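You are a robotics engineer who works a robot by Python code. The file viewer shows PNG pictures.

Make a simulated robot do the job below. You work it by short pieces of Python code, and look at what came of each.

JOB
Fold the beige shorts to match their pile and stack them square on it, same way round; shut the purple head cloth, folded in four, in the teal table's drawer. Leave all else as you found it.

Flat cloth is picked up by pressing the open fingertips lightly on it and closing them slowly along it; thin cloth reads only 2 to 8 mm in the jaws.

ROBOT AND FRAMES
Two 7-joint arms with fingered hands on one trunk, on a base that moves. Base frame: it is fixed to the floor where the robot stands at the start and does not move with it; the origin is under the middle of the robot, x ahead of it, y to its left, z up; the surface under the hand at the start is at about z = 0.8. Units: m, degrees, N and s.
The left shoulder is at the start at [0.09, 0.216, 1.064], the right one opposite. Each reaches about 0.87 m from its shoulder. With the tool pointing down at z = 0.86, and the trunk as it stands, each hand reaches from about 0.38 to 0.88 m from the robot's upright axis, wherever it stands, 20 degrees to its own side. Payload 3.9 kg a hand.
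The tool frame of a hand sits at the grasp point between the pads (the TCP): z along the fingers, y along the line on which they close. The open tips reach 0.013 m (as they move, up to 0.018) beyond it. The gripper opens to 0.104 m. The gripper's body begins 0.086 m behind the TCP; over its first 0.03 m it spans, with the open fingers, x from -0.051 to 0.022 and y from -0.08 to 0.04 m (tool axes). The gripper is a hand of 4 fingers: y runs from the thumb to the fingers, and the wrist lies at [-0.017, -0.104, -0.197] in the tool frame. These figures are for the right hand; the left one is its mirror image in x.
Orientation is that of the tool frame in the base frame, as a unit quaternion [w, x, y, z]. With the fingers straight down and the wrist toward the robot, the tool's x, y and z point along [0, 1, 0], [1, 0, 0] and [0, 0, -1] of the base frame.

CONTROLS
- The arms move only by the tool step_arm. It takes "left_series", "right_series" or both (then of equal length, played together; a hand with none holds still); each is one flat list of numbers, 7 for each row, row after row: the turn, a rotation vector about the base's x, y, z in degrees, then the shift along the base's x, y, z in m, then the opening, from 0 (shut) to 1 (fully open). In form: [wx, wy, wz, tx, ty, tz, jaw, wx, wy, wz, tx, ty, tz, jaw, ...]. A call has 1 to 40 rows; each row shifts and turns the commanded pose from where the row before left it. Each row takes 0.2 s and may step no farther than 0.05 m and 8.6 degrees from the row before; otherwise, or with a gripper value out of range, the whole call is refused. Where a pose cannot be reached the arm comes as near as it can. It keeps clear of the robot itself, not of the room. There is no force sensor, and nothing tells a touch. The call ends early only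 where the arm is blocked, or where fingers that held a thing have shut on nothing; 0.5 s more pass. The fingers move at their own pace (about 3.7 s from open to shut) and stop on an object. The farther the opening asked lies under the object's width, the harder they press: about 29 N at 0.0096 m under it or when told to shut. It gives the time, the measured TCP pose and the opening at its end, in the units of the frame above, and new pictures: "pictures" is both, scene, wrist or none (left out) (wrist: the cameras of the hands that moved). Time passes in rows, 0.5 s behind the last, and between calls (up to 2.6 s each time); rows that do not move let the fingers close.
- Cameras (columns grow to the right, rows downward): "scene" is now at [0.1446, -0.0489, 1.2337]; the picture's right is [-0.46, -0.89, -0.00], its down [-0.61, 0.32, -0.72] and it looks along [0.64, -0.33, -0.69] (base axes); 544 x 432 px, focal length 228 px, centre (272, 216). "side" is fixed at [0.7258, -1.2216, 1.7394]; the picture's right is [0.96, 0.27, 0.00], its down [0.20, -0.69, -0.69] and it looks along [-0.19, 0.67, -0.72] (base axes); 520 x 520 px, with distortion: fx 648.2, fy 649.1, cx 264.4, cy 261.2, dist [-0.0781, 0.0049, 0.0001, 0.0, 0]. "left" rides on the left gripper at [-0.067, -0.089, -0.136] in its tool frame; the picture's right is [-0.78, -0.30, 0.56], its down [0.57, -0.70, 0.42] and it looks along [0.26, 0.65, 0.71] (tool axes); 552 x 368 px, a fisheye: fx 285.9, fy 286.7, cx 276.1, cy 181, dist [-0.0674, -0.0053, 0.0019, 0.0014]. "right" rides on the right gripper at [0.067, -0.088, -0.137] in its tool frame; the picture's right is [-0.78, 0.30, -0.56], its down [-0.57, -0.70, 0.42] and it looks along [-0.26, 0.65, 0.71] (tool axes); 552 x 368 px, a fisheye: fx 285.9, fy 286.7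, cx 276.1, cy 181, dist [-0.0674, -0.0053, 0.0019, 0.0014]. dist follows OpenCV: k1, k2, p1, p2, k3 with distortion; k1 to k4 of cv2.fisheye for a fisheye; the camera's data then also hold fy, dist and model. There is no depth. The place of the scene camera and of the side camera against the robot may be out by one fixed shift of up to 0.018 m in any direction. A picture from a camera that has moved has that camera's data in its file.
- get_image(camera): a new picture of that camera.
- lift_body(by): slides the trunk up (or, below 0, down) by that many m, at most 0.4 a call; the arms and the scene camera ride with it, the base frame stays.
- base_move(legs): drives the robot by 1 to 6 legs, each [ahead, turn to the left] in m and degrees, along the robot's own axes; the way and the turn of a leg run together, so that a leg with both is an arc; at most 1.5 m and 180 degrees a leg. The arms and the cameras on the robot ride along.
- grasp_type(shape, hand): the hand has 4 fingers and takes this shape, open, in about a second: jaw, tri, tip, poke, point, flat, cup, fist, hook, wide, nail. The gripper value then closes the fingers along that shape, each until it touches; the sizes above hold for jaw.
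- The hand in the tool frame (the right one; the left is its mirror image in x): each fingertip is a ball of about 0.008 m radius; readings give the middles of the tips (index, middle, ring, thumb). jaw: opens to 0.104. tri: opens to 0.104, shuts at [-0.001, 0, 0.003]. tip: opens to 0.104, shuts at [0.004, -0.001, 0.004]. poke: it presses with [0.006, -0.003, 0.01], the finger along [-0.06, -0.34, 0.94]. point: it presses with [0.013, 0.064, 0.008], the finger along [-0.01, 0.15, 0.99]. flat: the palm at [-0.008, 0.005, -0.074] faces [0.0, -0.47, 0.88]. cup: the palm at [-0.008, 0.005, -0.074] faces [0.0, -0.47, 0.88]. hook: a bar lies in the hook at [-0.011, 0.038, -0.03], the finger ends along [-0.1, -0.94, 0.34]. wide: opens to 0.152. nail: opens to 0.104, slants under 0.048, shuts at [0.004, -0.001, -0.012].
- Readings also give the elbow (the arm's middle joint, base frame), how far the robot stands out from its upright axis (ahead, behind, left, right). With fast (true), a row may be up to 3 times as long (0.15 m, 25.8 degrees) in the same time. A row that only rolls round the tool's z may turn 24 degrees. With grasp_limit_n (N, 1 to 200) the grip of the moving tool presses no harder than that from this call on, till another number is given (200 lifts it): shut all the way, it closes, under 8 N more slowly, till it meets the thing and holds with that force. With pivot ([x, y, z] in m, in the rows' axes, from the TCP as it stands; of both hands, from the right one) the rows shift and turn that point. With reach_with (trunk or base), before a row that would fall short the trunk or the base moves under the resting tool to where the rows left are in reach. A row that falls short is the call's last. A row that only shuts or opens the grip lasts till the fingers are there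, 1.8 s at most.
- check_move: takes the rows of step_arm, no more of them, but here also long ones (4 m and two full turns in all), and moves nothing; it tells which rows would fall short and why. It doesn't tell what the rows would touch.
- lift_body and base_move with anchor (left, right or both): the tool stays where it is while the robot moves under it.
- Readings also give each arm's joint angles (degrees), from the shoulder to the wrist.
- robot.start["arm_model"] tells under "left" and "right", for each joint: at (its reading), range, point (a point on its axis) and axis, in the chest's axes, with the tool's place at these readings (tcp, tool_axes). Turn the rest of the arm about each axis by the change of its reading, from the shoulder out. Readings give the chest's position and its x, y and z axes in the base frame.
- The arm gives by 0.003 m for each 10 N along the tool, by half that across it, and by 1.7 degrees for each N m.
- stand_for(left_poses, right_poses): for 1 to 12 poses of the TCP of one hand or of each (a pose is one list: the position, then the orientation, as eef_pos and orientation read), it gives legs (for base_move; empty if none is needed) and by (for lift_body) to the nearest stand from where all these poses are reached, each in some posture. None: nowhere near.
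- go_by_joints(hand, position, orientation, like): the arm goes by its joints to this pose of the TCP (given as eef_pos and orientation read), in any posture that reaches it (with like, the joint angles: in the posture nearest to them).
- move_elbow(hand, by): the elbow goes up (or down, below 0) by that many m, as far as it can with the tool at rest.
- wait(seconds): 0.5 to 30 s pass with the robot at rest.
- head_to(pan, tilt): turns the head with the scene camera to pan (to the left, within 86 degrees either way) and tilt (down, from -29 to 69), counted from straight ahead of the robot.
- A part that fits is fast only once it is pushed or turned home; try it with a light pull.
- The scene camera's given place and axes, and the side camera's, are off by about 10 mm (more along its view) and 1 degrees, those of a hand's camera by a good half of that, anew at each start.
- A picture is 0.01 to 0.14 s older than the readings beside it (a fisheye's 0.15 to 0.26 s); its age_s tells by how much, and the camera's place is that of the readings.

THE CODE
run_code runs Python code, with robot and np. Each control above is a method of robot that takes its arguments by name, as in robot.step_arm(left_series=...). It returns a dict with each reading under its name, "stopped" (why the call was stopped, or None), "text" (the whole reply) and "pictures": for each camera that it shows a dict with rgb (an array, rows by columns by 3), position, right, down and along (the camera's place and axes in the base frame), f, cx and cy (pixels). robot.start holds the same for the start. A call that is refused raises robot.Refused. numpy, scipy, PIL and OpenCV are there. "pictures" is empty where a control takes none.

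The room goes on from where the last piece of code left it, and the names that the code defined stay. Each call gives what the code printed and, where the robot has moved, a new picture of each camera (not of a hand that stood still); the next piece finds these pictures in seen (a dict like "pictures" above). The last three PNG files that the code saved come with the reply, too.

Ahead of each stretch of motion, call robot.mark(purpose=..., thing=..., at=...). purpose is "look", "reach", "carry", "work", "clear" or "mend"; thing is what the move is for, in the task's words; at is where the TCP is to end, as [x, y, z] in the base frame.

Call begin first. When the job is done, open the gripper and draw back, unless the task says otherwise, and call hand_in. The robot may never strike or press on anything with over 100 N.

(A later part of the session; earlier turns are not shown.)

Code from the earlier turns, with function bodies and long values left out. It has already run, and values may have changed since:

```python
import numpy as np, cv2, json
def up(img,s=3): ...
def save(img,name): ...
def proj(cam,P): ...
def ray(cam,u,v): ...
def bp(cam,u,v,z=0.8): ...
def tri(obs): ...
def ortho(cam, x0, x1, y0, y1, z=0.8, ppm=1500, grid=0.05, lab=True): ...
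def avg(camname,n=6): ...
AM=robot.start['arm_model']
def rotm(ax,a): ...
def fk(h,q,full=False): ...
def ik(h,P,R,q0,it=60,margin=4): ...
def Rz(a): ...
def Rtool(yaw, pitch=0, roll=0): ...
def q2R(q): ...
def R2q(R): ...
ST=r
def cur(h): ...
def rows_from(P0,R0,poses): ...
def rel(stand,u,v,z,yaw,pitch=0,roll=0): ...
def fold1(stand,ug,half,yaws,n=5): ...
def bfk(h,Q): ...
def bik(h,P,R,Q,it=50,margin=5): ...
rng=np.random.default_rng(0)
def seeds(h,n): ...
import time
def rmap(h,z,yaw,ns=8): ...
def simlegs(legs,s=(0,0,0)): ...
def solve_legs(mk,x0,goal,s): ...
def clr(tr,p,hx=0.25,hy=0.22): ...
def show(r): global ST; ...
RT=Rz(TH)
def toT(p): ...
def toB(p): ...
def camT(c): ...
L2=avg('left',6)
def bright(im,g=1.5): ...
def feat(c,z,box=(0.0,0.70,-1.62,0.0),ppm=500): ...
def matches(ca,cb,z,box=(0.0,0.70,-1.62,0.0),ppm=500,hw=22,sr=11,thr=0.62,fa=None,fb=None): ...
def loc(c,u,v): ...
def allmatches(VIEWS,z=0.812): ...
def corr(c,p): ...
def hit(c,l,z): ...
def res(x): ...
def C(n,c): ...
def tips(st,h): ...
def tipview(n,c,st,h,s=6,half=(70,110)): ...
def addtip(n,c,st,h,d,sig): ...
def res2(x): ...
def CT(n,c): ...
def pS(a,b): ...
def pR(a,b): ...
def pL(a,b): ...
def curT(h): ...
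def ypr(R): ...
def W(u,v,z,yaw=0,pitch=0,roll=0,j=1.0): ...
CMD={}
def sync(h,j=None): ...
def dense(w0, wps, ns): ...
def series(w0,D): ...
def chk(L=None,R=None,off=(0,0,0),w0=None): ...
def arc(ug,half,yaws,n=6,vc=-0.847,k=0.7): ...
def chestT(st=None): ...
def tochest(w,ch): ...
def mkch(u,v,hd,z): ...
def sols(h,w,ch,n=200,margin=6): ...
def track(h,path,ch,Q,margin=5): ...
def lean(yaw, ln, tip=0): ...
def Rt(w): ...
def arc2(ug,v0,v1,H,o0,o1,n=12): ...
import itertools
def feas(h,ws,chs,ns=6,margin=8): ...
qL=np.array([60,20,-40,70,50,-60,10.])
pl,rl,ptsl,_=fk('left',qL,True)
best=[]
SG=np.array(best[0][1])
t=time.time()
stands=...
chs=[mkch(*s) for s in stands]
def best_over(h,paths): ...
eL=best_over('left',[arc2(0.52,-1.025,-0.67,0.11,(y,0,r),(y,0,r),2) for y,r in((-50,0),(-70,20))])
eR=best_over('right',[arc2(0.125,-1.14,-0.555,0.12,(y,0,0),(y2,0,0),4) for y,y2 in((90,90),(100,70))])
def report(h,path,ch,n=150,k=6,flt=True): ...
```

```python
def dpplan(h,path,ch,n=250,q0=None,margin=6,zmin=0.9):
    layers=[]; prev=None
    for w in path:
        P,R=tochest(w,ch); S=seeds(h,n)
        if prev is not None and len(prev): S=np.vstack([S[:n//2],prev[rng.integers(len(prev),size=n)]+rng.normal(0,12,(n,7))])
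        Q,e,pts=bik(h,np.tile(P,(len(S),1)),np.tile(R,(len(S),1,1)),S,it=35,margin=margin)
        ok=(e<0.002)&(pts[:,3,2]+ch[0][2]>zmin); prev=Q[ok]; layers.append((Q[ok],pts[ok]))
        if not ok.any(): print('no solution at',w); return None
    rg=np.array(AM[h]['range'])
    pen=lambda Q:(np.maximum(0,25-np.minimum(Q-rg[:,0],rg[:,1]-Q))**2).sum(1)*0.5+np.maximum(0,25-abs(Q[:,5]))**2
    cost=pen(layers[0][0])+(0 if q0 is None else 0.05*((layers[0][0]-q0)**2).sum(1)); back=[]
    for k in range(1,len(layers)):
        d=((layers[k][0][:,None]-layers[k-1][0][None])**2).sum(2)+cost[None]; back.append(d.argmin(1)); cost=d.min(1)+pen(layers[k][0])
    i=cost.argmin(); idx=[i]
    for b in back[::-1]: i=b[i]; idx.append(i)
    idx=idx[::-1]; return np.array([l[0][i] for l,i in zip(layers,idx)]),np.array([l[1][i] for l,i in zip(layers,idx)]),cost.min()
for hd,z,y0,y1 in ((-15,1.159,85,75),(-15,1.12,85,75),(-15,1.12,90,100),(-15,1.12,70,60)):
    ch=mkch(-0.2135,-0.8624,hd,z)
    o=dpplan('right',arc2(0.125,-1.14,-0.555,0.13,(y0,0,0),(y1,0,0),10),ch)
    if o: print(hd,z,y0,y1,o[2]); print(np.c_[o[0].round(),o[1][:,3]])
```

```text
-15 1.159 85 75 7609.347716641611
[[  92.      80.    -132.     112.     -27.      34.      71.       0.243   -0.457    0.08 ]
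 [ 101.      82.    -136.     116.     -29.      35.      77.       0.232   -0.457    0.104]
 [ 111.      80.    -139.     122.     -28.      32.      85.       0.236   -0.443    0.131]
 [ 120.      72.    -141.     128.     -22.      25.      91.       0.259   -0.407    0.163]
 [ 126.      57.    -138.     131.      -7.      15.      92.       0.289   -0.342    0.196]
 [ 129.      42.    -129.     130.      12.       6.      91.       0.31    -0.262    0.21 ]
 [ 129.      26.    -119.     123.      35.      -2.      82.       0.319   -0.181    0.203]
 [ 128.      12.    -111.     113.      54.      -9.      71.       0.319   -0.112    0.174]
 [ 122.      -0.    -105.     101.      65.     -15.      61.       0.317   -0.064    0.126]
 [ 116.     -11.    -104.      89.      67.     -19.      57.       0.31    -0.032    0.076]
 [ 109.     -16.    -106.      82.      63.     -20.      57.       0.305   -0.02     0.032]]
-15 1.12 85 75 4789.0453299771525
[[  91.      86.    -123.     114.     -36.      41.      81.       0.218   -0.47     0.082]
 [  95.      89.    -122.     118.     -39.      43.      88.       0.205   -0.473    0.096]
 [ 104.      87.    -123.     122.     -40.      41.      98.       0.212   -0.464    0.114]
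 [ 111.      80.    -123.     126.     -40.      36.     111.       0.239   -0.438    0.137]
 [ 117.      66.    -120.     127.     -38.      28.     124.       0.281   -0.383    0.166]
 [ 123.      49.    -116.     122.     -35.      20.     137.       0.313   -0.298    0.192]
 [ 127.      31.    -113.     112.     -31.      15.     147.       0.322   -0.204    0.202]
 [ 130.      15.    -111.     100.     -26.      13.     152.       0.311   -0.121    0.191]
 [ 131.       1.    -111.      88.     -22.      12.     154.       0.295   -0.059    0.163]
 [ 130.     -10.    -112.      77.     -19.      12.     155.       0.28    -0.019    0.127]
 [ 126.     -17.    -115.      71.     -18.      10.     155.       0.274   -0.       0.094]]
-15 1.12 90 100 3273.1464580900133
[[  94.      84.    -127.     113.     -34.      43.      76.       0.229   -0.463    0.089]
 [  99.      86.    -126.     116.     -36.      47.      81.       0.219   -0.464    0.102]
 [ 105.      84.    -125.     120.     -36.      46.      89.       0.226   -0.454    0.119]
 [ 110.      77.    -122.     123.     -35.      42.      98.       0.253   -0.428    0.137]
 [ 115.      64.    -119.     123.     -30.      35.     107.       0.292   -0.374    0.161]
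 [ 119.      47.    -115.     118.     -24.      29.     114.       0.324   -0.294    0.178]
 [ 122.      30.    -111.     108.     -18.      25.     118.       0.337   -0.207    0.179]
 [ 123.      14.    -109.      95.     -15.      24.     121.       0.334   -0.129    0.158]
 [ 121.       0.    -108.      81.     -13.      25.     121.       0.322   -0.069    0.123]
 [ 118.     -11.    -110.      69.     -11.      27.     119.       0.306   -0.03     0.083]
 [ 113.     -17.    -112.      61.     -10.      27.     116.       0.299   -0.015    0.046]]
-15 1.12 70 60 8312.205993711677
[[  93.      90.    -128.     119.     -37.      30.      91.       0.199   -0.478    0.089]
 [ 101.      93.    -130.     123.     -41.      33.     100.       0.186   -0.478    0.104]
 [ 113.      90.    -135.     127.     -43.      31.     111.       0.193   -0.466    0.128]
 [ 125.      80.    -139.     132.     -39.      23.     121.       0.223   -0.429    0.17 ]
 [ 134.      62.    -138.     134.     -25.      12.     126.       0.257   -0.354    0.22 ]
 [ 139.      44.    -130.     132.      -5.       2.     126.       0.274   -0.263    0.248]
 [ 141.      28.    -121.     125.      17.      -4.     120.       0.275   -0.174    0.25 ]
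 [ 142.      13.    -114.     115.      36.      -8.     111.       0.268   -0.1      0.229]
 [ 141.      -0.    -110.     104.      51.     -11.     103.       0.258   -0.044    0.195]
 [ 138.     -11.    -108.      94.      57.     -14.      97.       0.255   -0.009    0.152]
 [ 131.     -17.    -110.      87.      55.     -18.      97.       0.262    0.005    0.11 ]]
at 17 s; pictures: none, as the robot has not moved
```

```python
def emul(D,ch):
    # express a path meant for chest pose ch as a path for the chest as it stands
    c0=chestT(); out=[]
    for w in D:
        p,R=tochest(np.asarray(w,float),ch); out.append(np.r_[c0[0]+c0[1]@p,ypr(c0[1]@R),w[6]])
    return np.array(out)
def nearpath(y0=85,bul=0.05,ln=20,pe=20,H=0.12):
    return [W(0.14,-1.2,0.95,y0*0.8),W(0.125,-1.14,0.815,y0),W(0.13,-1.12,0.815+0.5*H,y0,0,ln*0.4),W(0.125+bul*0.7,-1.0,0.815+H,y0,0,ln),W(0.125+bul,-0.85,0.815+H,y0,pe*0.3,ln),W(0.125+bul*0.7,-0.7,0.815+H*0.9,y0,pe*0.6,ln),W(0.13,-0.6,0.815+H*0.5,y0,pe,ln*0.7),W(0.125,-0.555,0.83,y0,pe,ln*0.5)]
print(Rtool(85,0,20)[:,2],Rtool(85,20,0)[:,2])
for hd in (0,-12):
  for z in (1.159,1.09):
    for kw in (dict(),dict(pe=0),dict(pe=35)):
        print(hd,z,kw,chk(R=emul(nearpath(**kw),mkch(-0.2135,-0.8624,hd,z)))[:150])
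```

```text
[-0.341  0.03  -0.94 ] [ 0.03   0.341 -0.94 ]
0 1.159 {} every row is in reach
0 1.159 {'pe': 0} every row is in reach
0 1.159 {'pe': 35} every row is in reach
0 1.09 {} every row is in reach
0 1.09 {'pe': 0} every row is in reach
0 1.09 {'pe': 35} every row is in reach
-12 1.159 {} every row is in reach
-12 1.159 {'pe': 0} every row is in reach
-12 1.159 {'pe': 35} every row is in reach
-12 1.09 {} every row is in reach
-12 1.09 {'pe': 0} every row is in reach
-12 1.09 {'pe': 35} every row is in reach
at 17 s; pictures: scene, side
```

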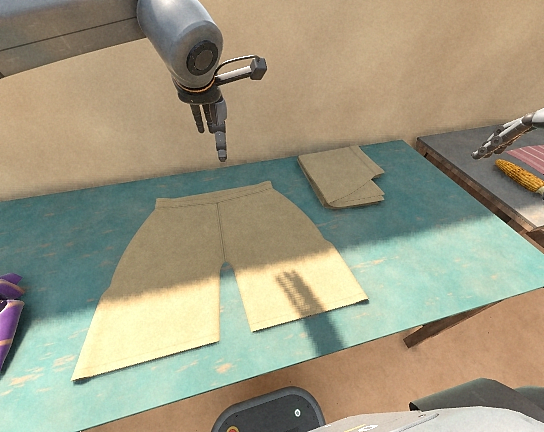

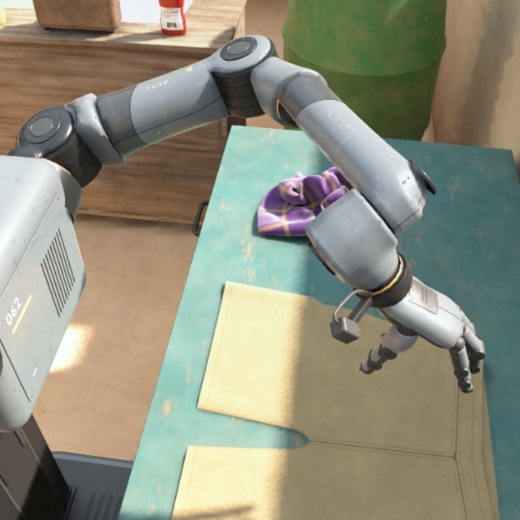

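```python
for du,hd in ((0.03,0),(0.045,0),(0.03,-5)):
    ch=mkch(-0.2135+du,-0.8624,hd,1.159)
    for kw in (dict(pe=0),dict(pe=0,ln=15,bul=0.03),dict(pe=10,ln=20,bul=0.03,y0=92)):
        print(du,hd,kw,chk(R=emul(nearpath(**kw),ch))[:150])
    for yl,rl in((-45,0),(-55,0),(-55,8),(-65,10)):
        Q,_=sols('left',W(0.54,-1.025,0.812,yl,0,rl),ch,60,margin=3); print('   left',yl,rl,len(Q),Q[:,3].max().round() if len(Q) else '')
ch=mkch(-0.2135+0.04,-0.8624,0,1.159)
qn=np.array(ST['left_joint angles'])
for like in ([75,0,-60,35,65,-42,-5],[80,0,-85,35,90,-35,0]):
    P,R=tochest(W(0.50,-1.0,0.92,-52,0,5),ch); qg,e=ik('left',P,R,like); print(qg.round(),e)
    for s in np.linspace(0,1,9):
        p,r=fk('left',qn+(qg-qn)*s); T=(ch[0]+ch[1]@p)+np.array(ST['left_fingertips'])@(ch[1]@r).T
        print('  ',ch[0]+ch[1]@p,T[:,0].max())
```

```text
0.03 0 {'pe': 0} every row is in reach
0.03 0 {'pe': 0, 'ln': 15, 'bul': 0.03} every row is in reach
0.03 0 {'pe': 10, 'ln': 20, 'bul': 0.03, 'y0': 92} every row is in reach
   left -45 0 0 
   left -55 0 0 
   left -55 8 0 
   left -65 10 0 
0.045 0 {'pe': 0} every row is in reach
0.045 0 {'pe': 0, 'ln': 15, 'bul': 0.03} right hand would fall short: row 4, 5, 6, 7, 8 (row 4: joint 4 at its end (1 is at the shoulder); short by 0.066 m and 4.0 degrees; another posture of
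0.045 0 {'pe': 10, 'ln': 20, 'bul': 0.03, 'y0': 92} every row is in reach
   left -45 0 0 
   left -55 0 0 
   left -55 8 0 
   left -65 10 0 
0.03 -5 {'pe': 0} every row is in reach
0.03 -5 {'pe': 0, 'ln': 15, 'bul': 0.03} every row is in reach
0.03 -5 {'pe': 10, 'ln': 20, 'bul': 0.03, 'y0': 92} every row is in reach
   left -45 0 24 21.0
   left -55 0 0 
   left -55 8 29 30.0
   left -65 10 27 21.0
[ 72.  14. -60.  66.  57. -59.  10.] 0.00027505787618966373
   [ 0.434 -0.891  1.083] 0.49470613080198145
   [ 0.382 -1.013  1.1  ] 0.44047842687668054
   [ 0.358 -1.097  1.173] 0.409015221146263
   [ 0.387 -1.126  1.257] 0.42198441937876424
   [ 0.463 -1.108  1.3  ] 0.4767741842426696
   [ 0.549 -1.064  1.268] 0.5596720938023195
   [ 0.599 -1.022  1.166] 0.603104634254772
   [ 0.583 -1.     1.033] 0.6250003698642905
   [ 0.5  -1.    0.92] 0.564753067818002
[ 91.  21. -90.  69.  81. -41.  20.] 0.0002632831398321046
   [ 0.434 -0.891  1.083] 0.49470613080198145
   [ 0.377 -0.999  1.09 ] 0.4349369854012213
   [ 0.351 -1.079  1.145] 0.39861606733727345
   [ 0.376 -1.12   1.21 ] 0.403017729145375
   [ 0.444 -1.122  1.241] 0.45497631177582326
   [ 0.522 -1.096  1.214] 0.5463337669366582
   [ 0.57  -1.057  1.131] 0.5856261074103811
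   [ 0.564 -1.022  1.021] 0.601519142000077
   [ 0.5  -1.    0.92] 0.5647284825402965
at 17 s; pictures: scene, side
```

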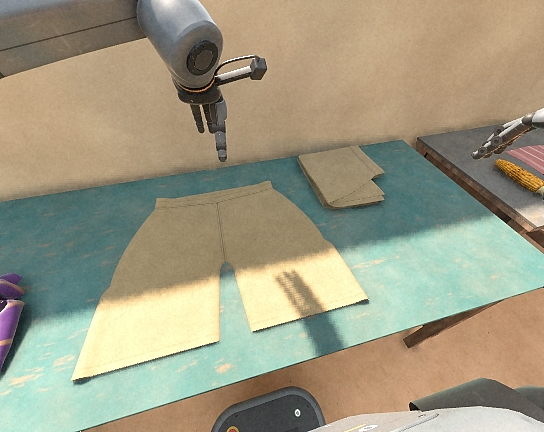

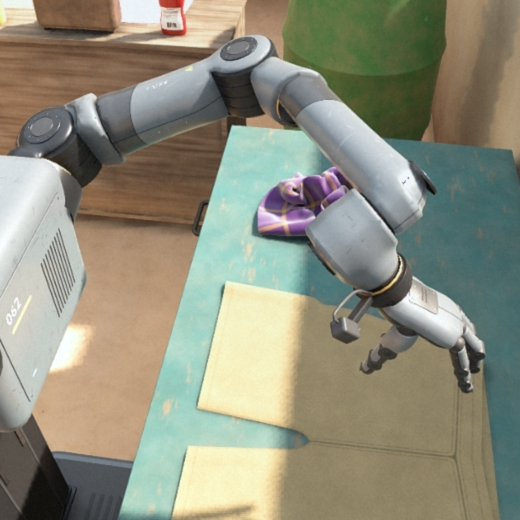

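```python
for du,hd in ((0.04,-7),(0.04,-10),(0.05,-6),(0.03,-10)):
    ch=mkch(-0.2135+du,-0.8624,hd,1.159)
    for kw in (dict(pe=0),dict(pe=0,ln=15,bul=0.03),dict(pe=10,ln=20,bul=0.03,y0=92)):
        print(du,hd,kw,chk(R=emul(nearpath(**kw),ch))[:150])
    for yl,rl in((-55,0),(-65,0),(-70,8)):
        Q,_=sols('left',W(0.54,-1.025,0.812,yl,0,rl),ch,60,margin=3); print('   left',yl,rl,len(Q),Q[:,3].max().round() if len(Q) else '')
    for yl,rl in((0,0),(45,0),(70,-10)):
        Q,_=sols('right',W(0.53,-0.83,0.812,yl,0,rl),ch,60,margin=3); print('   right fold2',yl,rl,len(Q),Q[:,3].max().round() if len(Q) else '')
```

```text
0.04 -7 {'pe': 0} every row is in reach
0.04 -7 {'pe': 0, 'ln': 15, 'bul': 0.03} every row is in reach
0.04 -7 {'pe': 10, 'ln': 20, 'bul': 0.03, 'y0': 92} every row is in reach
   left -55 0 38 37.0
   left -65 0 0 
   left -70 8 34 36.0
   right fold2 0 0 38 57.0
   right fold2 45 0 39 47.0
   right fold2 70 -10 44 41.0
0.04 -10 {'pe': 0} every row is in reach
0.04 -10 {'pe': 0, 'ln': 15, 'bul': 0.03} every row is in reach
0.04 -10 {'pe': 10, 'ln': 20, 'bul': 0.03, 'y0': 92} every row is in reach
   left -55 0 44 48.0
   left -65 0 37 36.0
   left -70 8 41 48.0
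   right fold2 0 0 40 49.0
   right fold2 45 0 40 35.0
   right fold2 70 -10 21 21.0
0.05 -6 {'pe': 0} every row is in reach
0.05 -6 {'pe': 0, 'ln': 15, 'bul': 0.03} every row is in reach
0.05 -6 {'pe': 10, 'ln': 20, 'bul': 0.03, 'y0': 92} every row is in reach
   left -55 0 45 42.0
   left -65 0 29 21.0
   left -70 8 49 41.0
   right fold2 0 0 36 62.0
   right fold2 45 0 40 56.0
   right fold2 70 -10 33 52.0
0.03 -10 {'pe': 0} every row is in reach
0.03 -10 {'pe': 0, 'ln': 15, 'bul': 0.03} every row is in reach
0.03 -10 {'pe': 10, 'ln': 20, 'bul': 0.03, 'y0': 92} every row is in reach
   left -55 0 41 41.0
   left -65 0 0 
   left -70 8 50 40.0
   right fold2 0 0 33 40.0
   right fold2 45 0 0 
   right fold2 70 -10 0
at 17 s; pictures: scene, side
```

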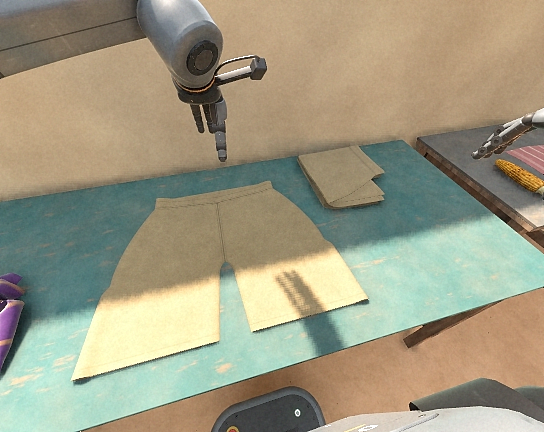

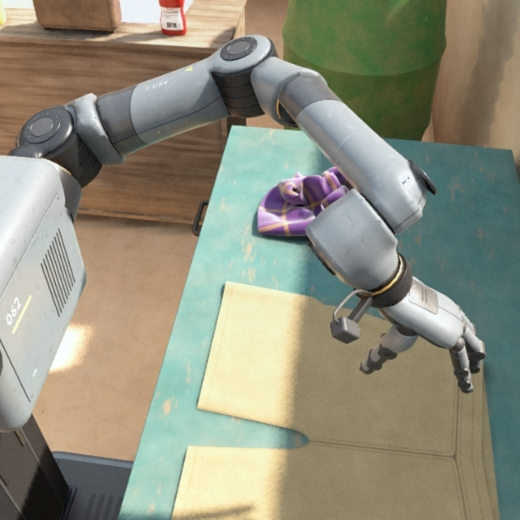

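```python
def mark(purpose,thing,w): robot.mark(purpose=purpose,thing=thing,at=[round(float(a),3) for a in toB(np.asarray(w)[:3])])
def show(r):
    global ST
    ST=r
    c=chestT(); print('t',r['clock'],'stopped',r['stopped'],'chestT',c[0],'hd %.1f'%np.degrees(np.arctan2(c[1][1,0],c[1][0,0])))
    for h in('left','right'):
        P,R=curT(h); print(h,np.round(P,4).tolist(),ypr(R).round(1),'open',r[h+'_opening'],'q',r[h+'_joint angles'],'el',toT(r[h+'_elbow']))
    return r
def gbj(h,w,like=None):
    kw=dict(hand=h,position=[float(a) for a in toB(w[:3])],orientation=R2q(RT@Rt(w)))
    if like is not None: kw['like']=[float(a) for a in like]
    r=show(robot.go_by_joints(**kw)); sync('left'); sync('right'); return r
wl=W(0.52,-1.01,0.92,-60)
mark('reach','beige shorts, right waist corner',W(0.54,-1.025,0.812))
show(robot.base_move(legs=[[0.045,-8]])); sync('left'); sync('right')
P,R=tochest(wl,chestT()); qg,e=ik('left',P,R,[80,15,-70,60,70,-50,0]); print(qg,e)
gbj('left',wl,qg)
```

```text
t 19.0 stopped None chestT [-0.17  -0.865  1.159] hd -7.6
left [0.4281, -0.9748, 1.0837] [-7.4 -0.1  0.2] open 0.1037 q [102.1, 43.6, -76.7, 81.9, -104.7, 77.2, -117.3] el [ 0.221 -0.62   1.274]
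right [0.1067, -1.4066, 1.1052] [-7.7  0.6 -0.1] open 0.1037 q [-28.8, 61.4, 66.5, 131.2, 86.7, -95.2, 9.9] el [-0.253 -1.343  1.064]
[ 74.953  26.35  -64.598  66.444  77.297 -53.594   0.031] 5.828508991498282e-05
t 23.3 stopped None chestT [-0.169 -0.866  1.158] hd -7.7
left [0.5199, -1.0104, 0.9202] [-59.9  -0.1   0. ] open 0.1037 q [73.5, 25.7, -61.9, 66.8, 74.9, -55.2, 0.0] el [ 0.233 -0.662  1.112]
right [0.107, -1.407, 1.1049] [-7.8  0.6 -0.1] open 0.1037 q [-28.7, 61.5, 66.5, 131.1, 86.7, -95.3, 9.9] el [-0.253 -1.343  1.063]
at 23 s; pictures: scene, right, left, side
```

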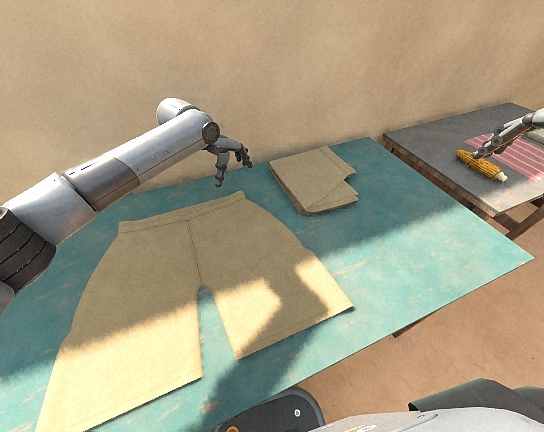

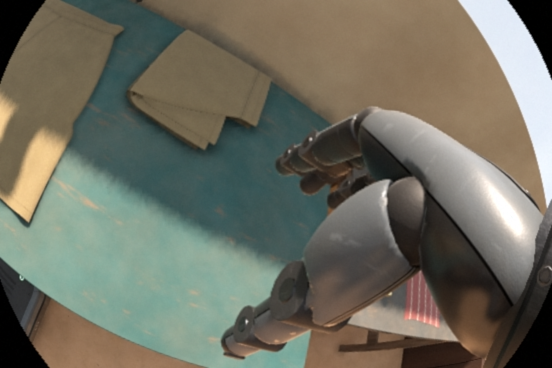

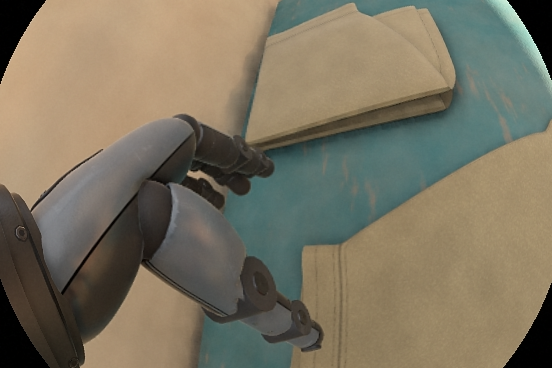

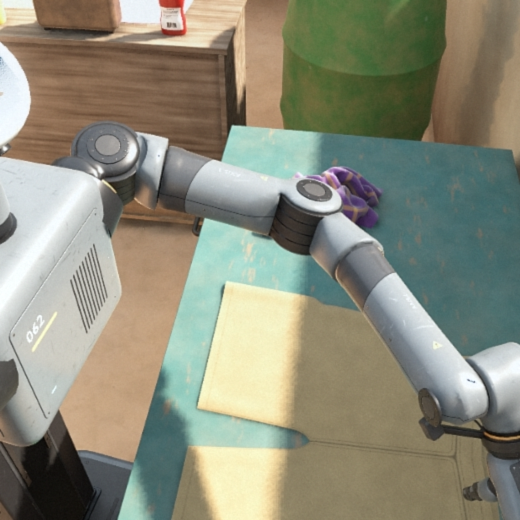

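```python
L3=avg('left',4); R3=avg('right',4); S3=avg('scene',4)
save(up(bright(L3['rgb'][0:170,240:470],1.4),6),'a.png')
def mv(L=None,R=None,**kw):
    a={}
    for h,D in(('left',L),('right',R)):
        if D is not None: a[h+'_series']=series(CMD[h],D)
    r=robot.step_arm(**a,**kw)
    for h,D in(('left',L),('right',R)):
        if D is not None: CMD[h]=np.array(D[-1],float)
    show(r)
    if r['stopped'] or 'short' in r['text']: print('!!',r['text'][-700:])
    return r
def steps(h,D):
    s=np.array(series(CMD[h],D)).reshape(-1,7); return np.linalg.norm(s[:,:3],axis=1).max().round(1),np.linalg.norm(s[:,3:6],axis=1).max().round(3)
Rw=[W(0.115,-1.19,0.93,70,0,0,0.6),W(0.115,-1.153,0.835,88,0,0,0.6),W(0.115,-1.153,0.812,88,0,0,0.6),W(0.125,-1.13,0.875,88,0,8,0),W(0.15,-1.0,0.935,88,0,18,0),W(0.16,-0.85,0.95,88,0,18,0),W(0.15,-0.7,0.925,88,0,18,0),W(0.125,-0.6,0.875,88,0,12,0),W(0.115,-0.545,0.83,88,0,5,0)]
Lw=[W(0.53,-1.02,0.88,-62,0,0,0.6),W(0.54,-1.028,0.84,-62,0,0,0.6),W(0.54,-1.028,0.812,-62,0,0,0.6),W(0.54,-1.015,0.855,-62,0,0,0),W(0.535,-0.94,0.90,-62,0,0,0),W(0.535,-0.85,0.915,-62,0,0,0),W(0.535,-0.76,0.895,-62,0,0,0),W(0.54,-0.70,0.86,-62,-10,0,0),W(0.54,-0.667,0.83,-62,-15,0,0)]
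ns=[12,4,1,3,4,4,4,3,3]
DL=dense(CMD['left'],Lw,ns); DR=dense(CMD['right'],Rw,ns)
print(chk(L=DL,R=DR)); print(steps('left',DL),steps('right',DR))
```

```text
every row is in reach
(np.float64(4.3), np.float64(0.028)) (np.float64(7.8), np.float64(0.042))
at 23 s; pictures: scene, side, a.png
```

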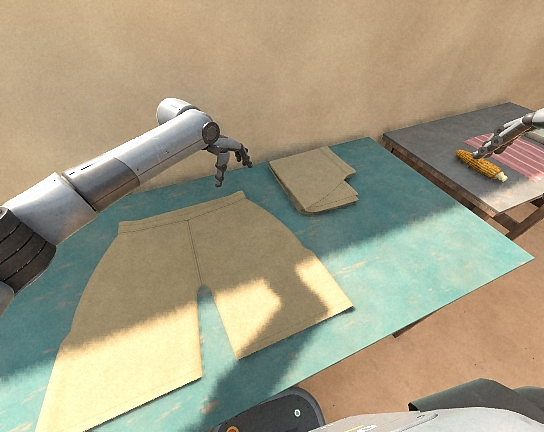

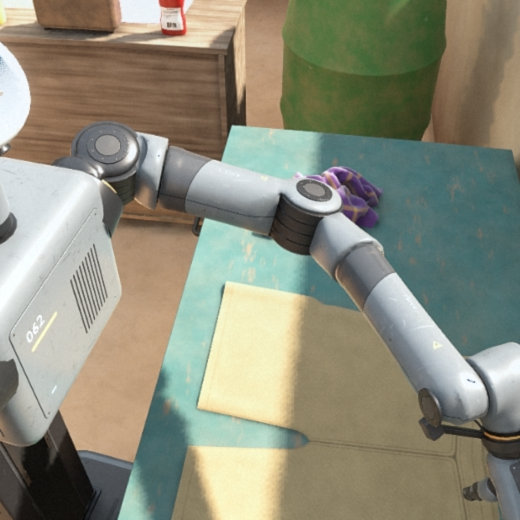

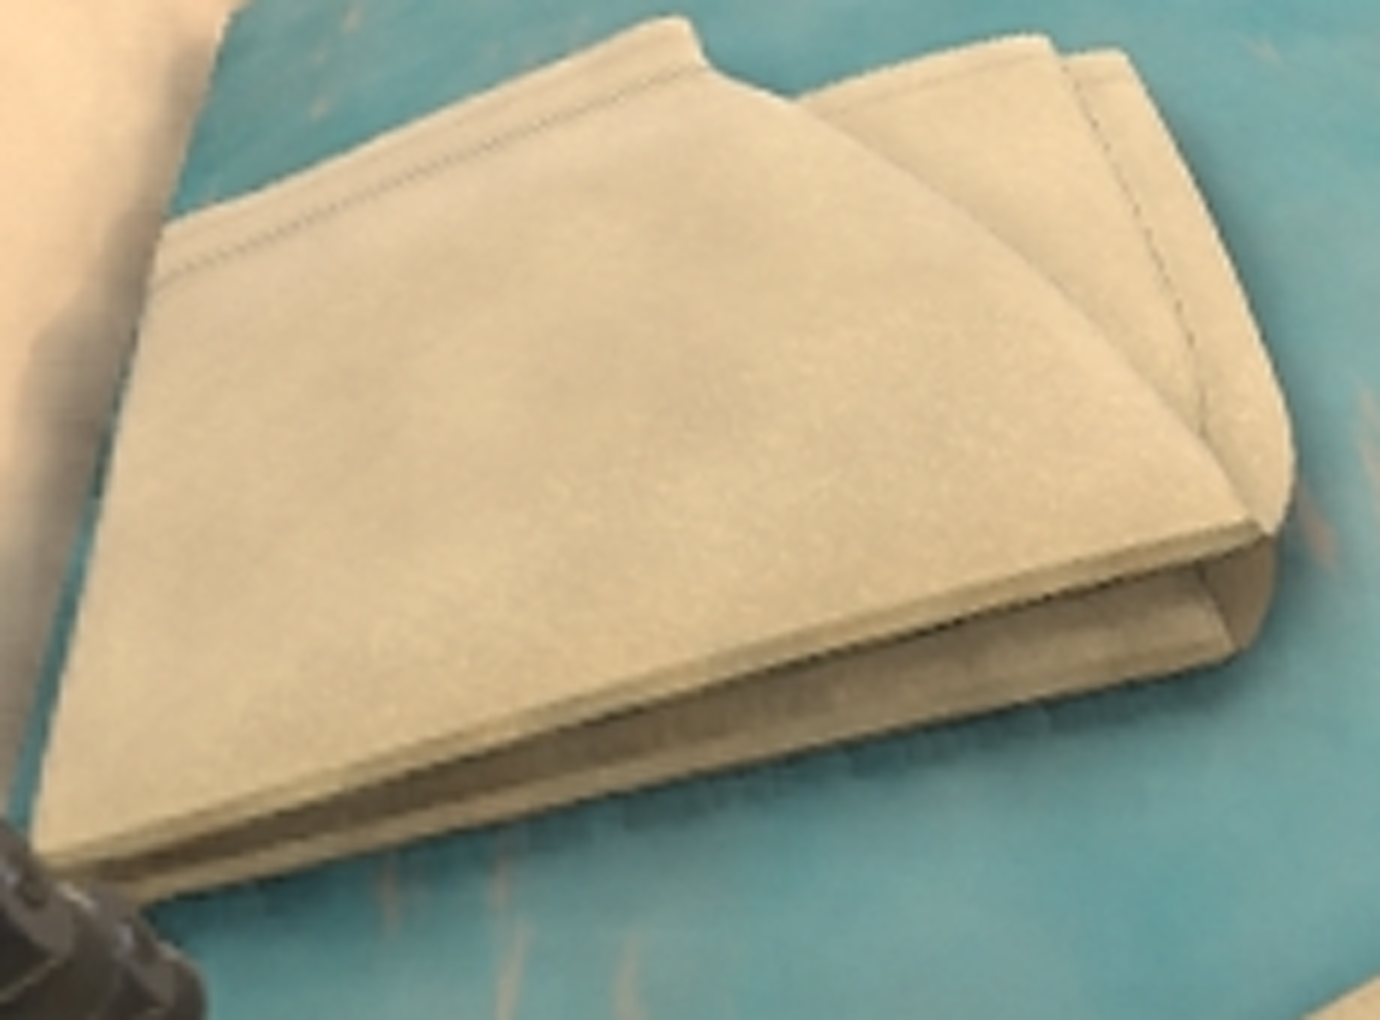

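```python
mark('reach','beige shorts, right hem and waist corners',Rw[2])
DL=dense(CMD['left'],Lw[:2],[12,4]); DR=dense(CMD['right'],Rw[:2],[12,4])
r=mv(DL,DR)
print(r['left_fingertips'],r['right_fingertips'])
```

```text
t 27.2 stopped None chestT [-0.17  -0.865  1.159] hd -7.7
left [0.5395, -1.0282, 0.8399] [-62.1  -0.   -0.1] open 0.0627 q [73.3, 11.1, -61.9, 41.3, 79.9, -48.7, -17.3] el [ 0.218 -0.732  1.092]
right [0.115, -1.1528, 0.8354] [88.1  0.1 -0.1] open 0.0644 q [-21.4, 74.2, 3.1, 138.4, 100.1, -69.6, -63.2] el [-0.203 -1.367  1.084]
[[-0.0099, 0.0392, 0.0044], [0.011, 0.0399, 0.0043], [0.0335, 0.0389, 0.0003], [-0.0006, -0.0396, 0.0038]] [[0.0093, 0.0382, 0.0041], [-0.0104, 0.0386, 0.0043], [-0.0327, 0.0397, -0.0004], [0.0, -0.0394, 0.0027]]
at 27 s; pictures: scene, right, left, side
```

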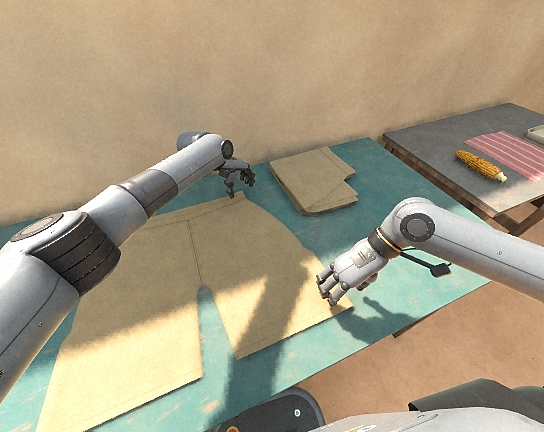

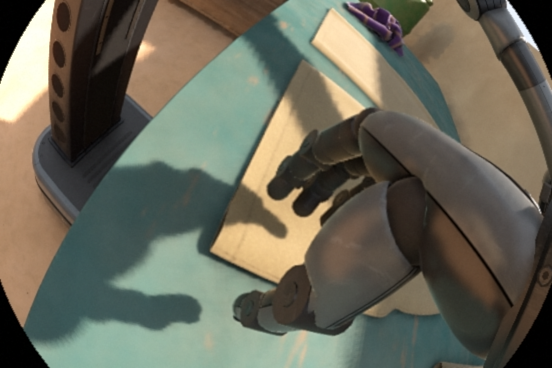

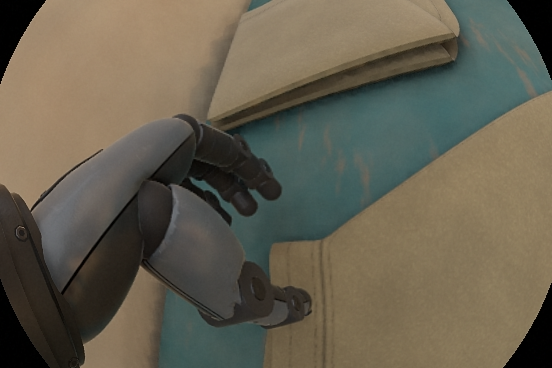

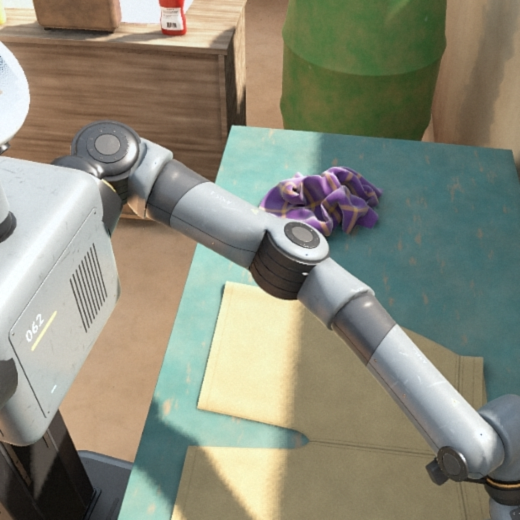

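```python
L4=avg('left',4); R4=avg('right',4)
def orthoT(n,c,box,z,ppm=2500,pts=(),g=1.0,grid=0.05):
    im=bright(ortho(CT(n,c),*box,z=z,ppm=ppm,grid=grid),g).copy()
    for p in pts: cv2.circle(im,(int((box[3]-p[1])*ppm),int((box[1]-p[0])*ppm)),int(0.008*ppm),(255,0,0),1)
    return im
def tipsT(h): return toT(tips(ST,h))
save(np.hstack([orthoT('left',L4,(0.4,0.68,-1.2,-0.92),0.806,pts=tipsT('left'),g=1.5),orthoT('right',R4,(0.0,0.28,-1.3,-1.02),0.804,pts=tipsT('right'))]),'a.png')
for nm,a,b in (('L3-L4',C('left',L3),C('left',L4)),('L2-L4',C('left',L2),C('left',L4)),('R3-R4',C('right',R3),C('right',R4)),('S3-R4',C('scene',S3),C('right',R4))):
    m=matches(a,b,0.80,thr=0.5)
    if m:
        T=np.array([np.r_[toT(tri([(a,*p),(b,*q)])[0]),toT(bp(b,*q))[:2]-toT(bp(a,*p))[:2]] for p,q in m]); print(nm,len(m),np.median(T,0).round(4).tolist(),T.std(0))
```

```text
L3-L4 11 [0.4409, -1.128, 0.7957, -0.001, 0.0015] [0.084 0.042 0.004 0.    0.001]
L2-L4 6 [0.5014, -1.1194, 0.8018, -0.0056, 0.0025] [0.035 0.014 0.004 0.    0.   ]
S3-R4 12 [0.3758, -0.4965, 0.7969, -0.0129, -0.0156] [0.09  0.016 0.001 0.005 0.005]
at 27 s; pictures: a.png
```

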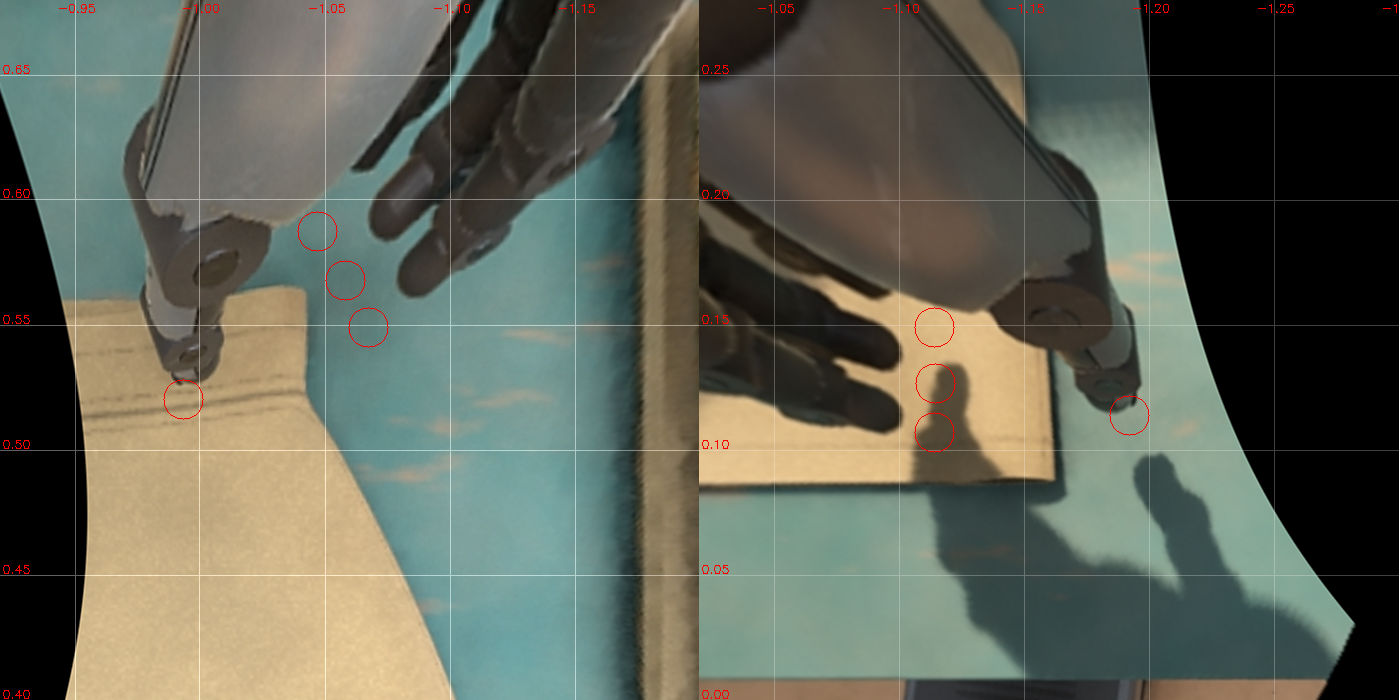

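```python
def tipz(h): return (tipsT(h)[:,2]-0.008).round(4).tolist()
DL=dense(CMD['left'],[W(0.533,-1.029,0.818,-62,0,0,0.6),W(0.533,-1.029,0.812,-62,0,0,0.6)],[3,2])
DR=dense(CMD['right'],[W(0.115,-1.153,0.818,88,0,0,0.6),W(0.115,-1.153,0.812,88,0,0,0.6)],[3,2])
r=mv(DL,DR)
for h in('left','right'): print(h,r[h+'_fingertips'],tipz(h))
```

```text
t 28.5 stopped None chestT [-0.17  -0.866  1.16 ] hd -7.7
left [0.5324, -1.0291, 0.8118] [-62.   -0.1   0. ] open 0.0627 q [71.0, 9.7, -62.5, 40.3, 78.7, -46.3, -17.8] el [ 0.214 -0.734  1.078]
right [0.1154, -1.1528, 0.8147] [88.2  0.6 -0.1] open 0.064 q [-20.2, 72.9, -1.4, 136.5, 97.7, -68.2, -65.0] el [-0.202 -1.364  1.075]
left [[-0.0099, 0.0392, 0.0044], [0.011, 0.0399, 0.0043], [0.0335, 0.0389, 0.0003], [-0.0006, -0.0396, 0.0038]] [0.7993, 0.7994, 0.8034, 0.8001]
right [[0.0093, 0.0382, 0.0041], [-0.0106, 0.0391, 0.0029], [-0.0327, 0.0397, -0.0004], [0.0, -0.0394, 0.0027]] [0.803, 0.8042, 0.8076, 0.8036]
at 29 s; pictures: scene, right, left, side
```

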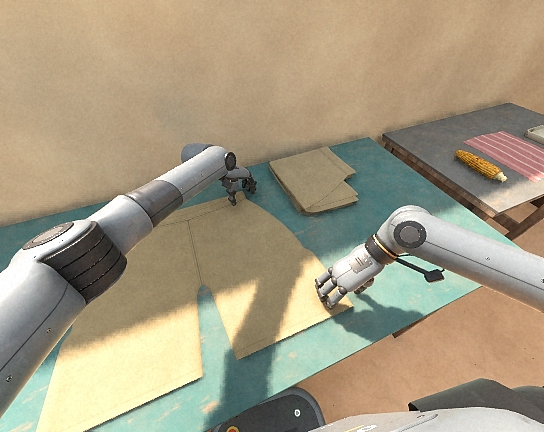

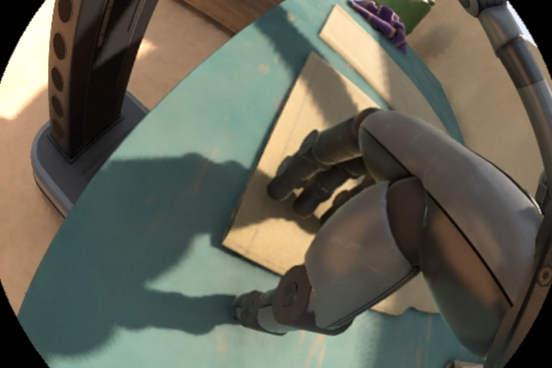

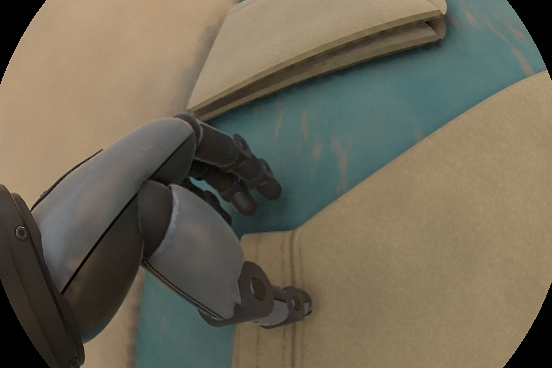

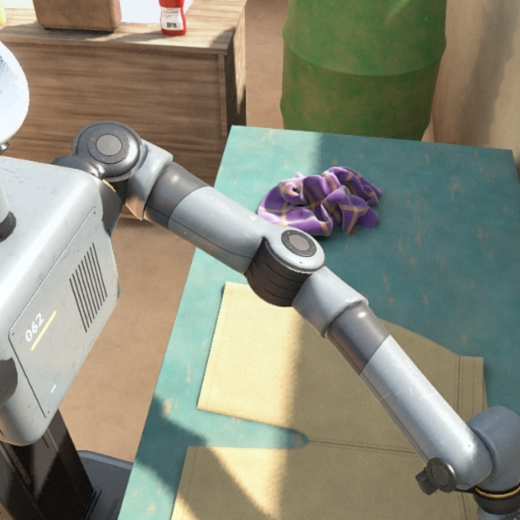

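```python
r=mv(dense(CMD['left'],[W(0.533,-1.029,0.807,-62,0,0,0.6)],[2]),dense(CMD['right'],[W(0.115,-1.153,0.813,88,0,0,0.6)],[2]))
for h in('left','right'): print(h,r[h+'_fingertips'],tipz(h))
```

```text
t 29.3 stopped None chestT [-0.17  -0.865  1.159] hd -7.7
left [0.5322, -1.0294, 0.8095] [-62.1  -0.3   0.1] open 0.0629 q [71.2, 9.0, -62.4, 38.9, 79.0, -46.2, -18.7] el [ 0.212 -0.738  1.078]
right [0.1153, -1.1526, 0.8152] [88.1  0.3 -0.2] open 0.0646 q [-20.3, 73.0, -1.3, 136.6, 97.6, -68.2, -64.8] el [-0.202 -1.364  1.075]
left [[-0.0099, 0.0392, 0.0044], [0.011, 0.0399, 0.0043], [0.0335, 0.0389, 0.0003], [-0.0006, -0.0396, 0.0038]] [0.7969, 0.797, 0.801, 0.7979]
right [[0.01, 0.0393, 0.0039], [-0.0109, 0.0387, 0.0034], [-0.0327, 0.0397, -0.0004], [0.0, -0.0394, 0.0027]] [0.8035, 0.8041, 0.808, 0.8043]
at 29 s; pictures: scene, side
```

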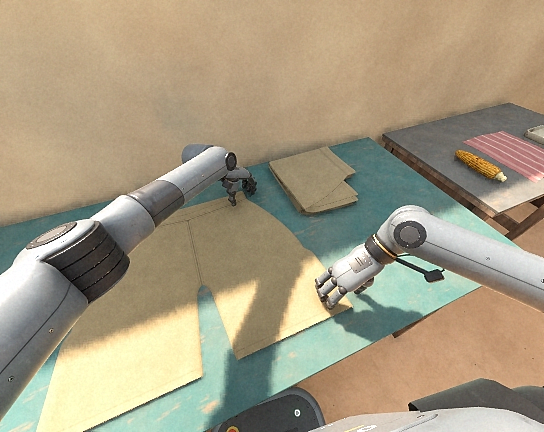

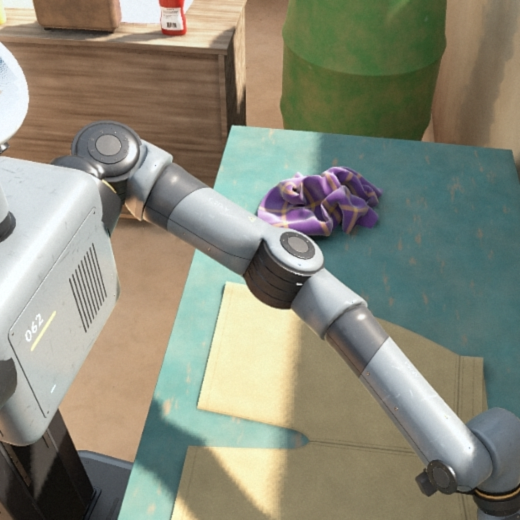

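```python
wl=CMD['left']+np.array([-0.004,0.009,0,0,0,0,-0.6]); wr=CMD['right']+np.array([0,0.010,0,0,0,0,-0.6])
def lin(w0,w1,n): return np.array([w0+(w1-w0)*s for s in np.linspace(0,1,n+1)[1:]])
DL=np.vstack([lin(CMD['left'],wl,13),[wl]]); DR=np.vstack([lin(CMD['right'],wr,13),[wr]])
r=mv(DL,DR,pictures='both')
for h in('left','right'): print(h,r[h+'_fingertips'],tipz(h))
def hands(name='h.png',g=1.4,s=3):
    Lc=robot.get_image(camera='left')['pictures']['left']; Rc=robot.get_image(camera='right')['pictures']['right']
    save(np.hstack([up(bright(Lc['rgb'][100:368,150:420],g),s),up(bright(Rc['rgb'][100:368,132:402],g),s)]),name); return Lc,Rc
_=hands()
```

```text
t 35.0 stopped None chestT [-0.17  -0.865  1.16 ] hd -7.7
left [0.528, -1.0205, 0.8089] [-62.1   0.1  -0. ] open 0.0061 q [68.8, 13.0, -62.8, 46.2, 76.7, -46.1, -15.2] el [ 0.216 -0.715  1.071]
right [0.1152, -1.1424, 0.8157] [88.1  0.2 -0.2] open 0.004 q [-19.0, 72.9, -3.1, 137.8, 96.0, -67.6, -62.8] el [-0.198 -1.365  1.074]
left [[-0.007, 0.0113, 0.0043], [0.0111, 0.0113, 0.0033], [0.0294, 0.0071, 0.0001], [-0.0008, -0.0056, 0.0001]] [0.7966, 0.7976, 0.8008, 0.8008]
right [[0.0068, 0.0069, 0.0034], [-0.0114, 0.0097, 0.0029], [-0.0296, 0.0072, 0.0013], [-0.0013, 0.0011, -0.0009]] [0.8043, 0.8049, 0.8066, 0.8086]
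at 35 s; pictures: scene, right, left, side, h.png
```

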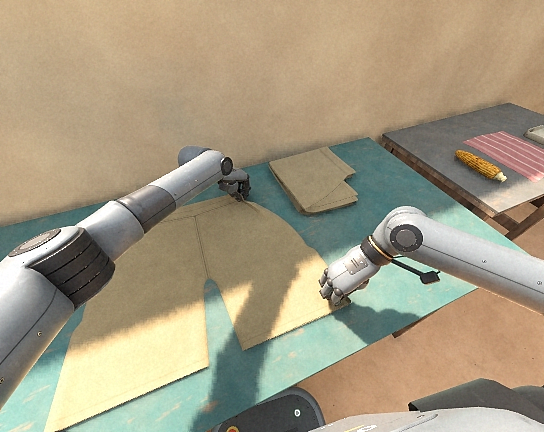

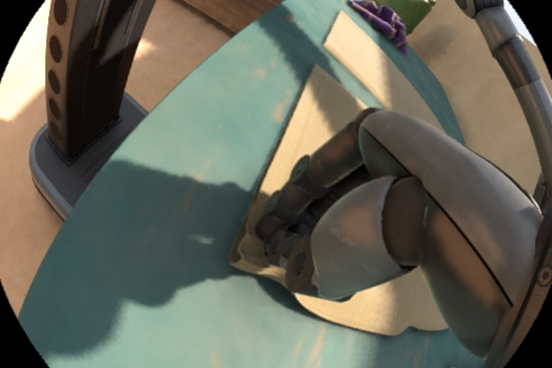

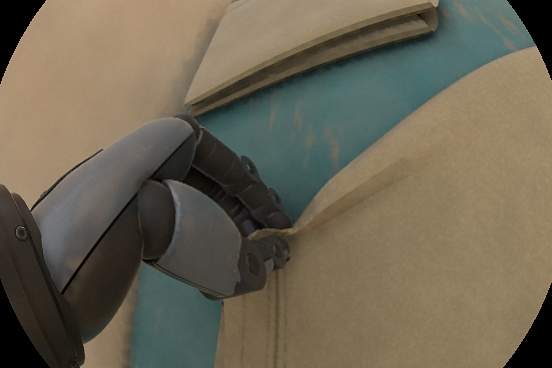

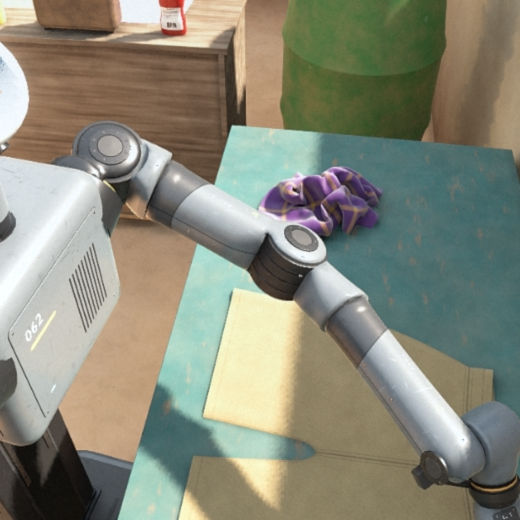

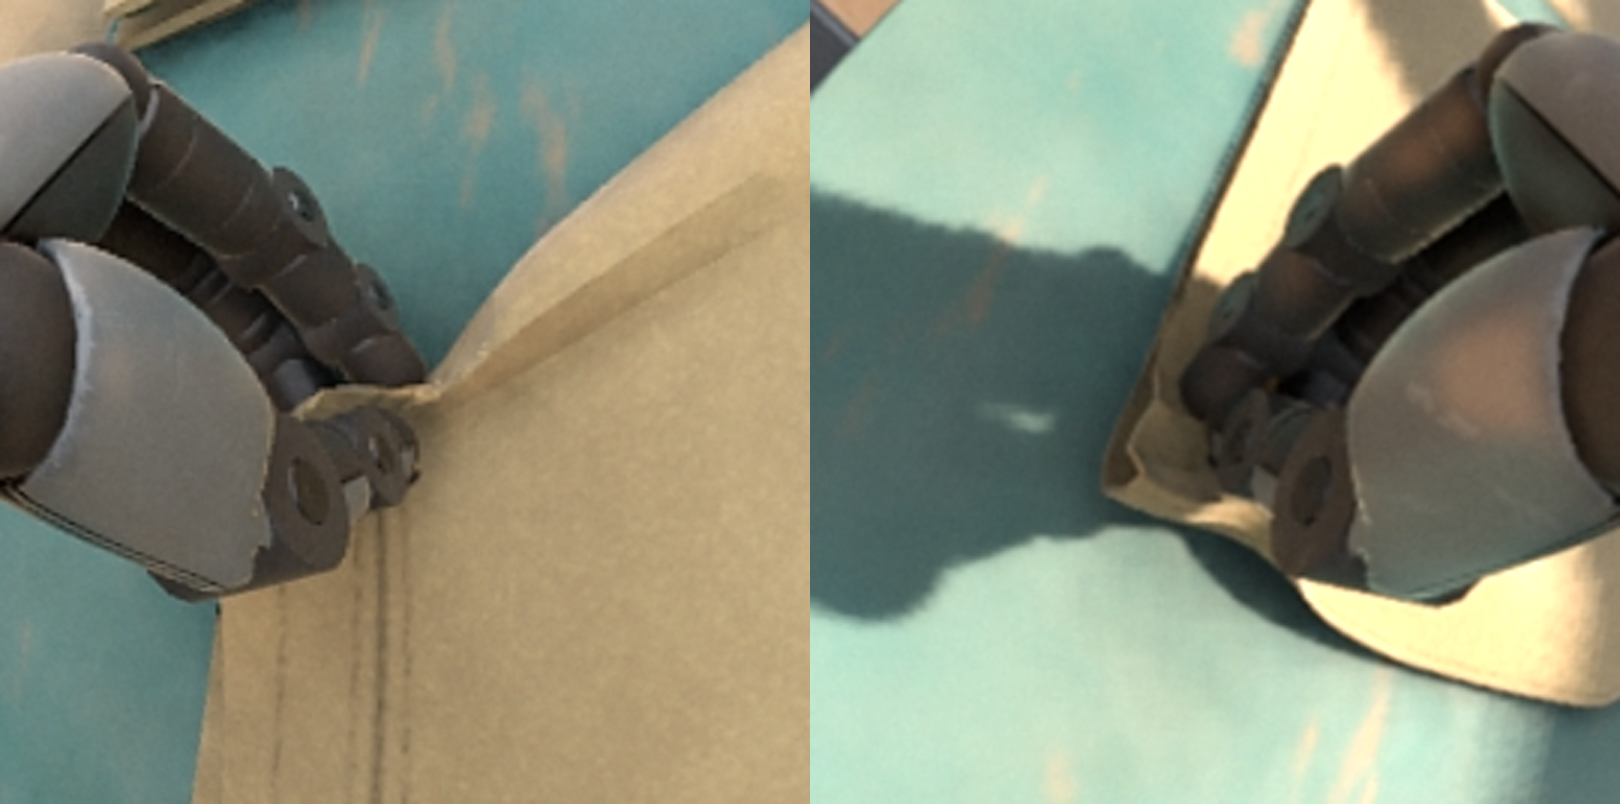

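```python
mark('work','beige shorts: fold the right leg over the left',W(0.12,-0.56,0.83))
DL=dense(CMD['left'],[W(0.53,-1.017,0.835,-62,0,0,0),W(0.53,-1.0,0.865,-62,0,0,0)],[3,3])
DR=dense(CMD['right'],[W(0.117,-1.139,0.84,88,0,2,0),W(0.125,-1.12,0.88,88,0,8,0)],[3,3])
r=mv(DL,DR,pictures='both'); _=hands()
```

```text
t 36.7 stopped None chestT [-0.169 -0.865  1.16 ] hd -7.7
left [0.5298, -1.0001, 0.8648] [-62.   -0.   -0.1] open 0.0027 q [70.1, 22.2, -62.4, 59.2, 76.7, -51.0, -9.1] el [ 0.228 -0.673  1.091]
right [0.1257, -1.1199, 0.88] [88.1 -0.   7.9] open 0.0006 q [-5.5, 74.9, -3.1, 138.5, 106.8, -77.0, -49.7] el [-0.154 -1.375  1.081]
at 37 s; pictures: scene, right, left, side, h.png
```

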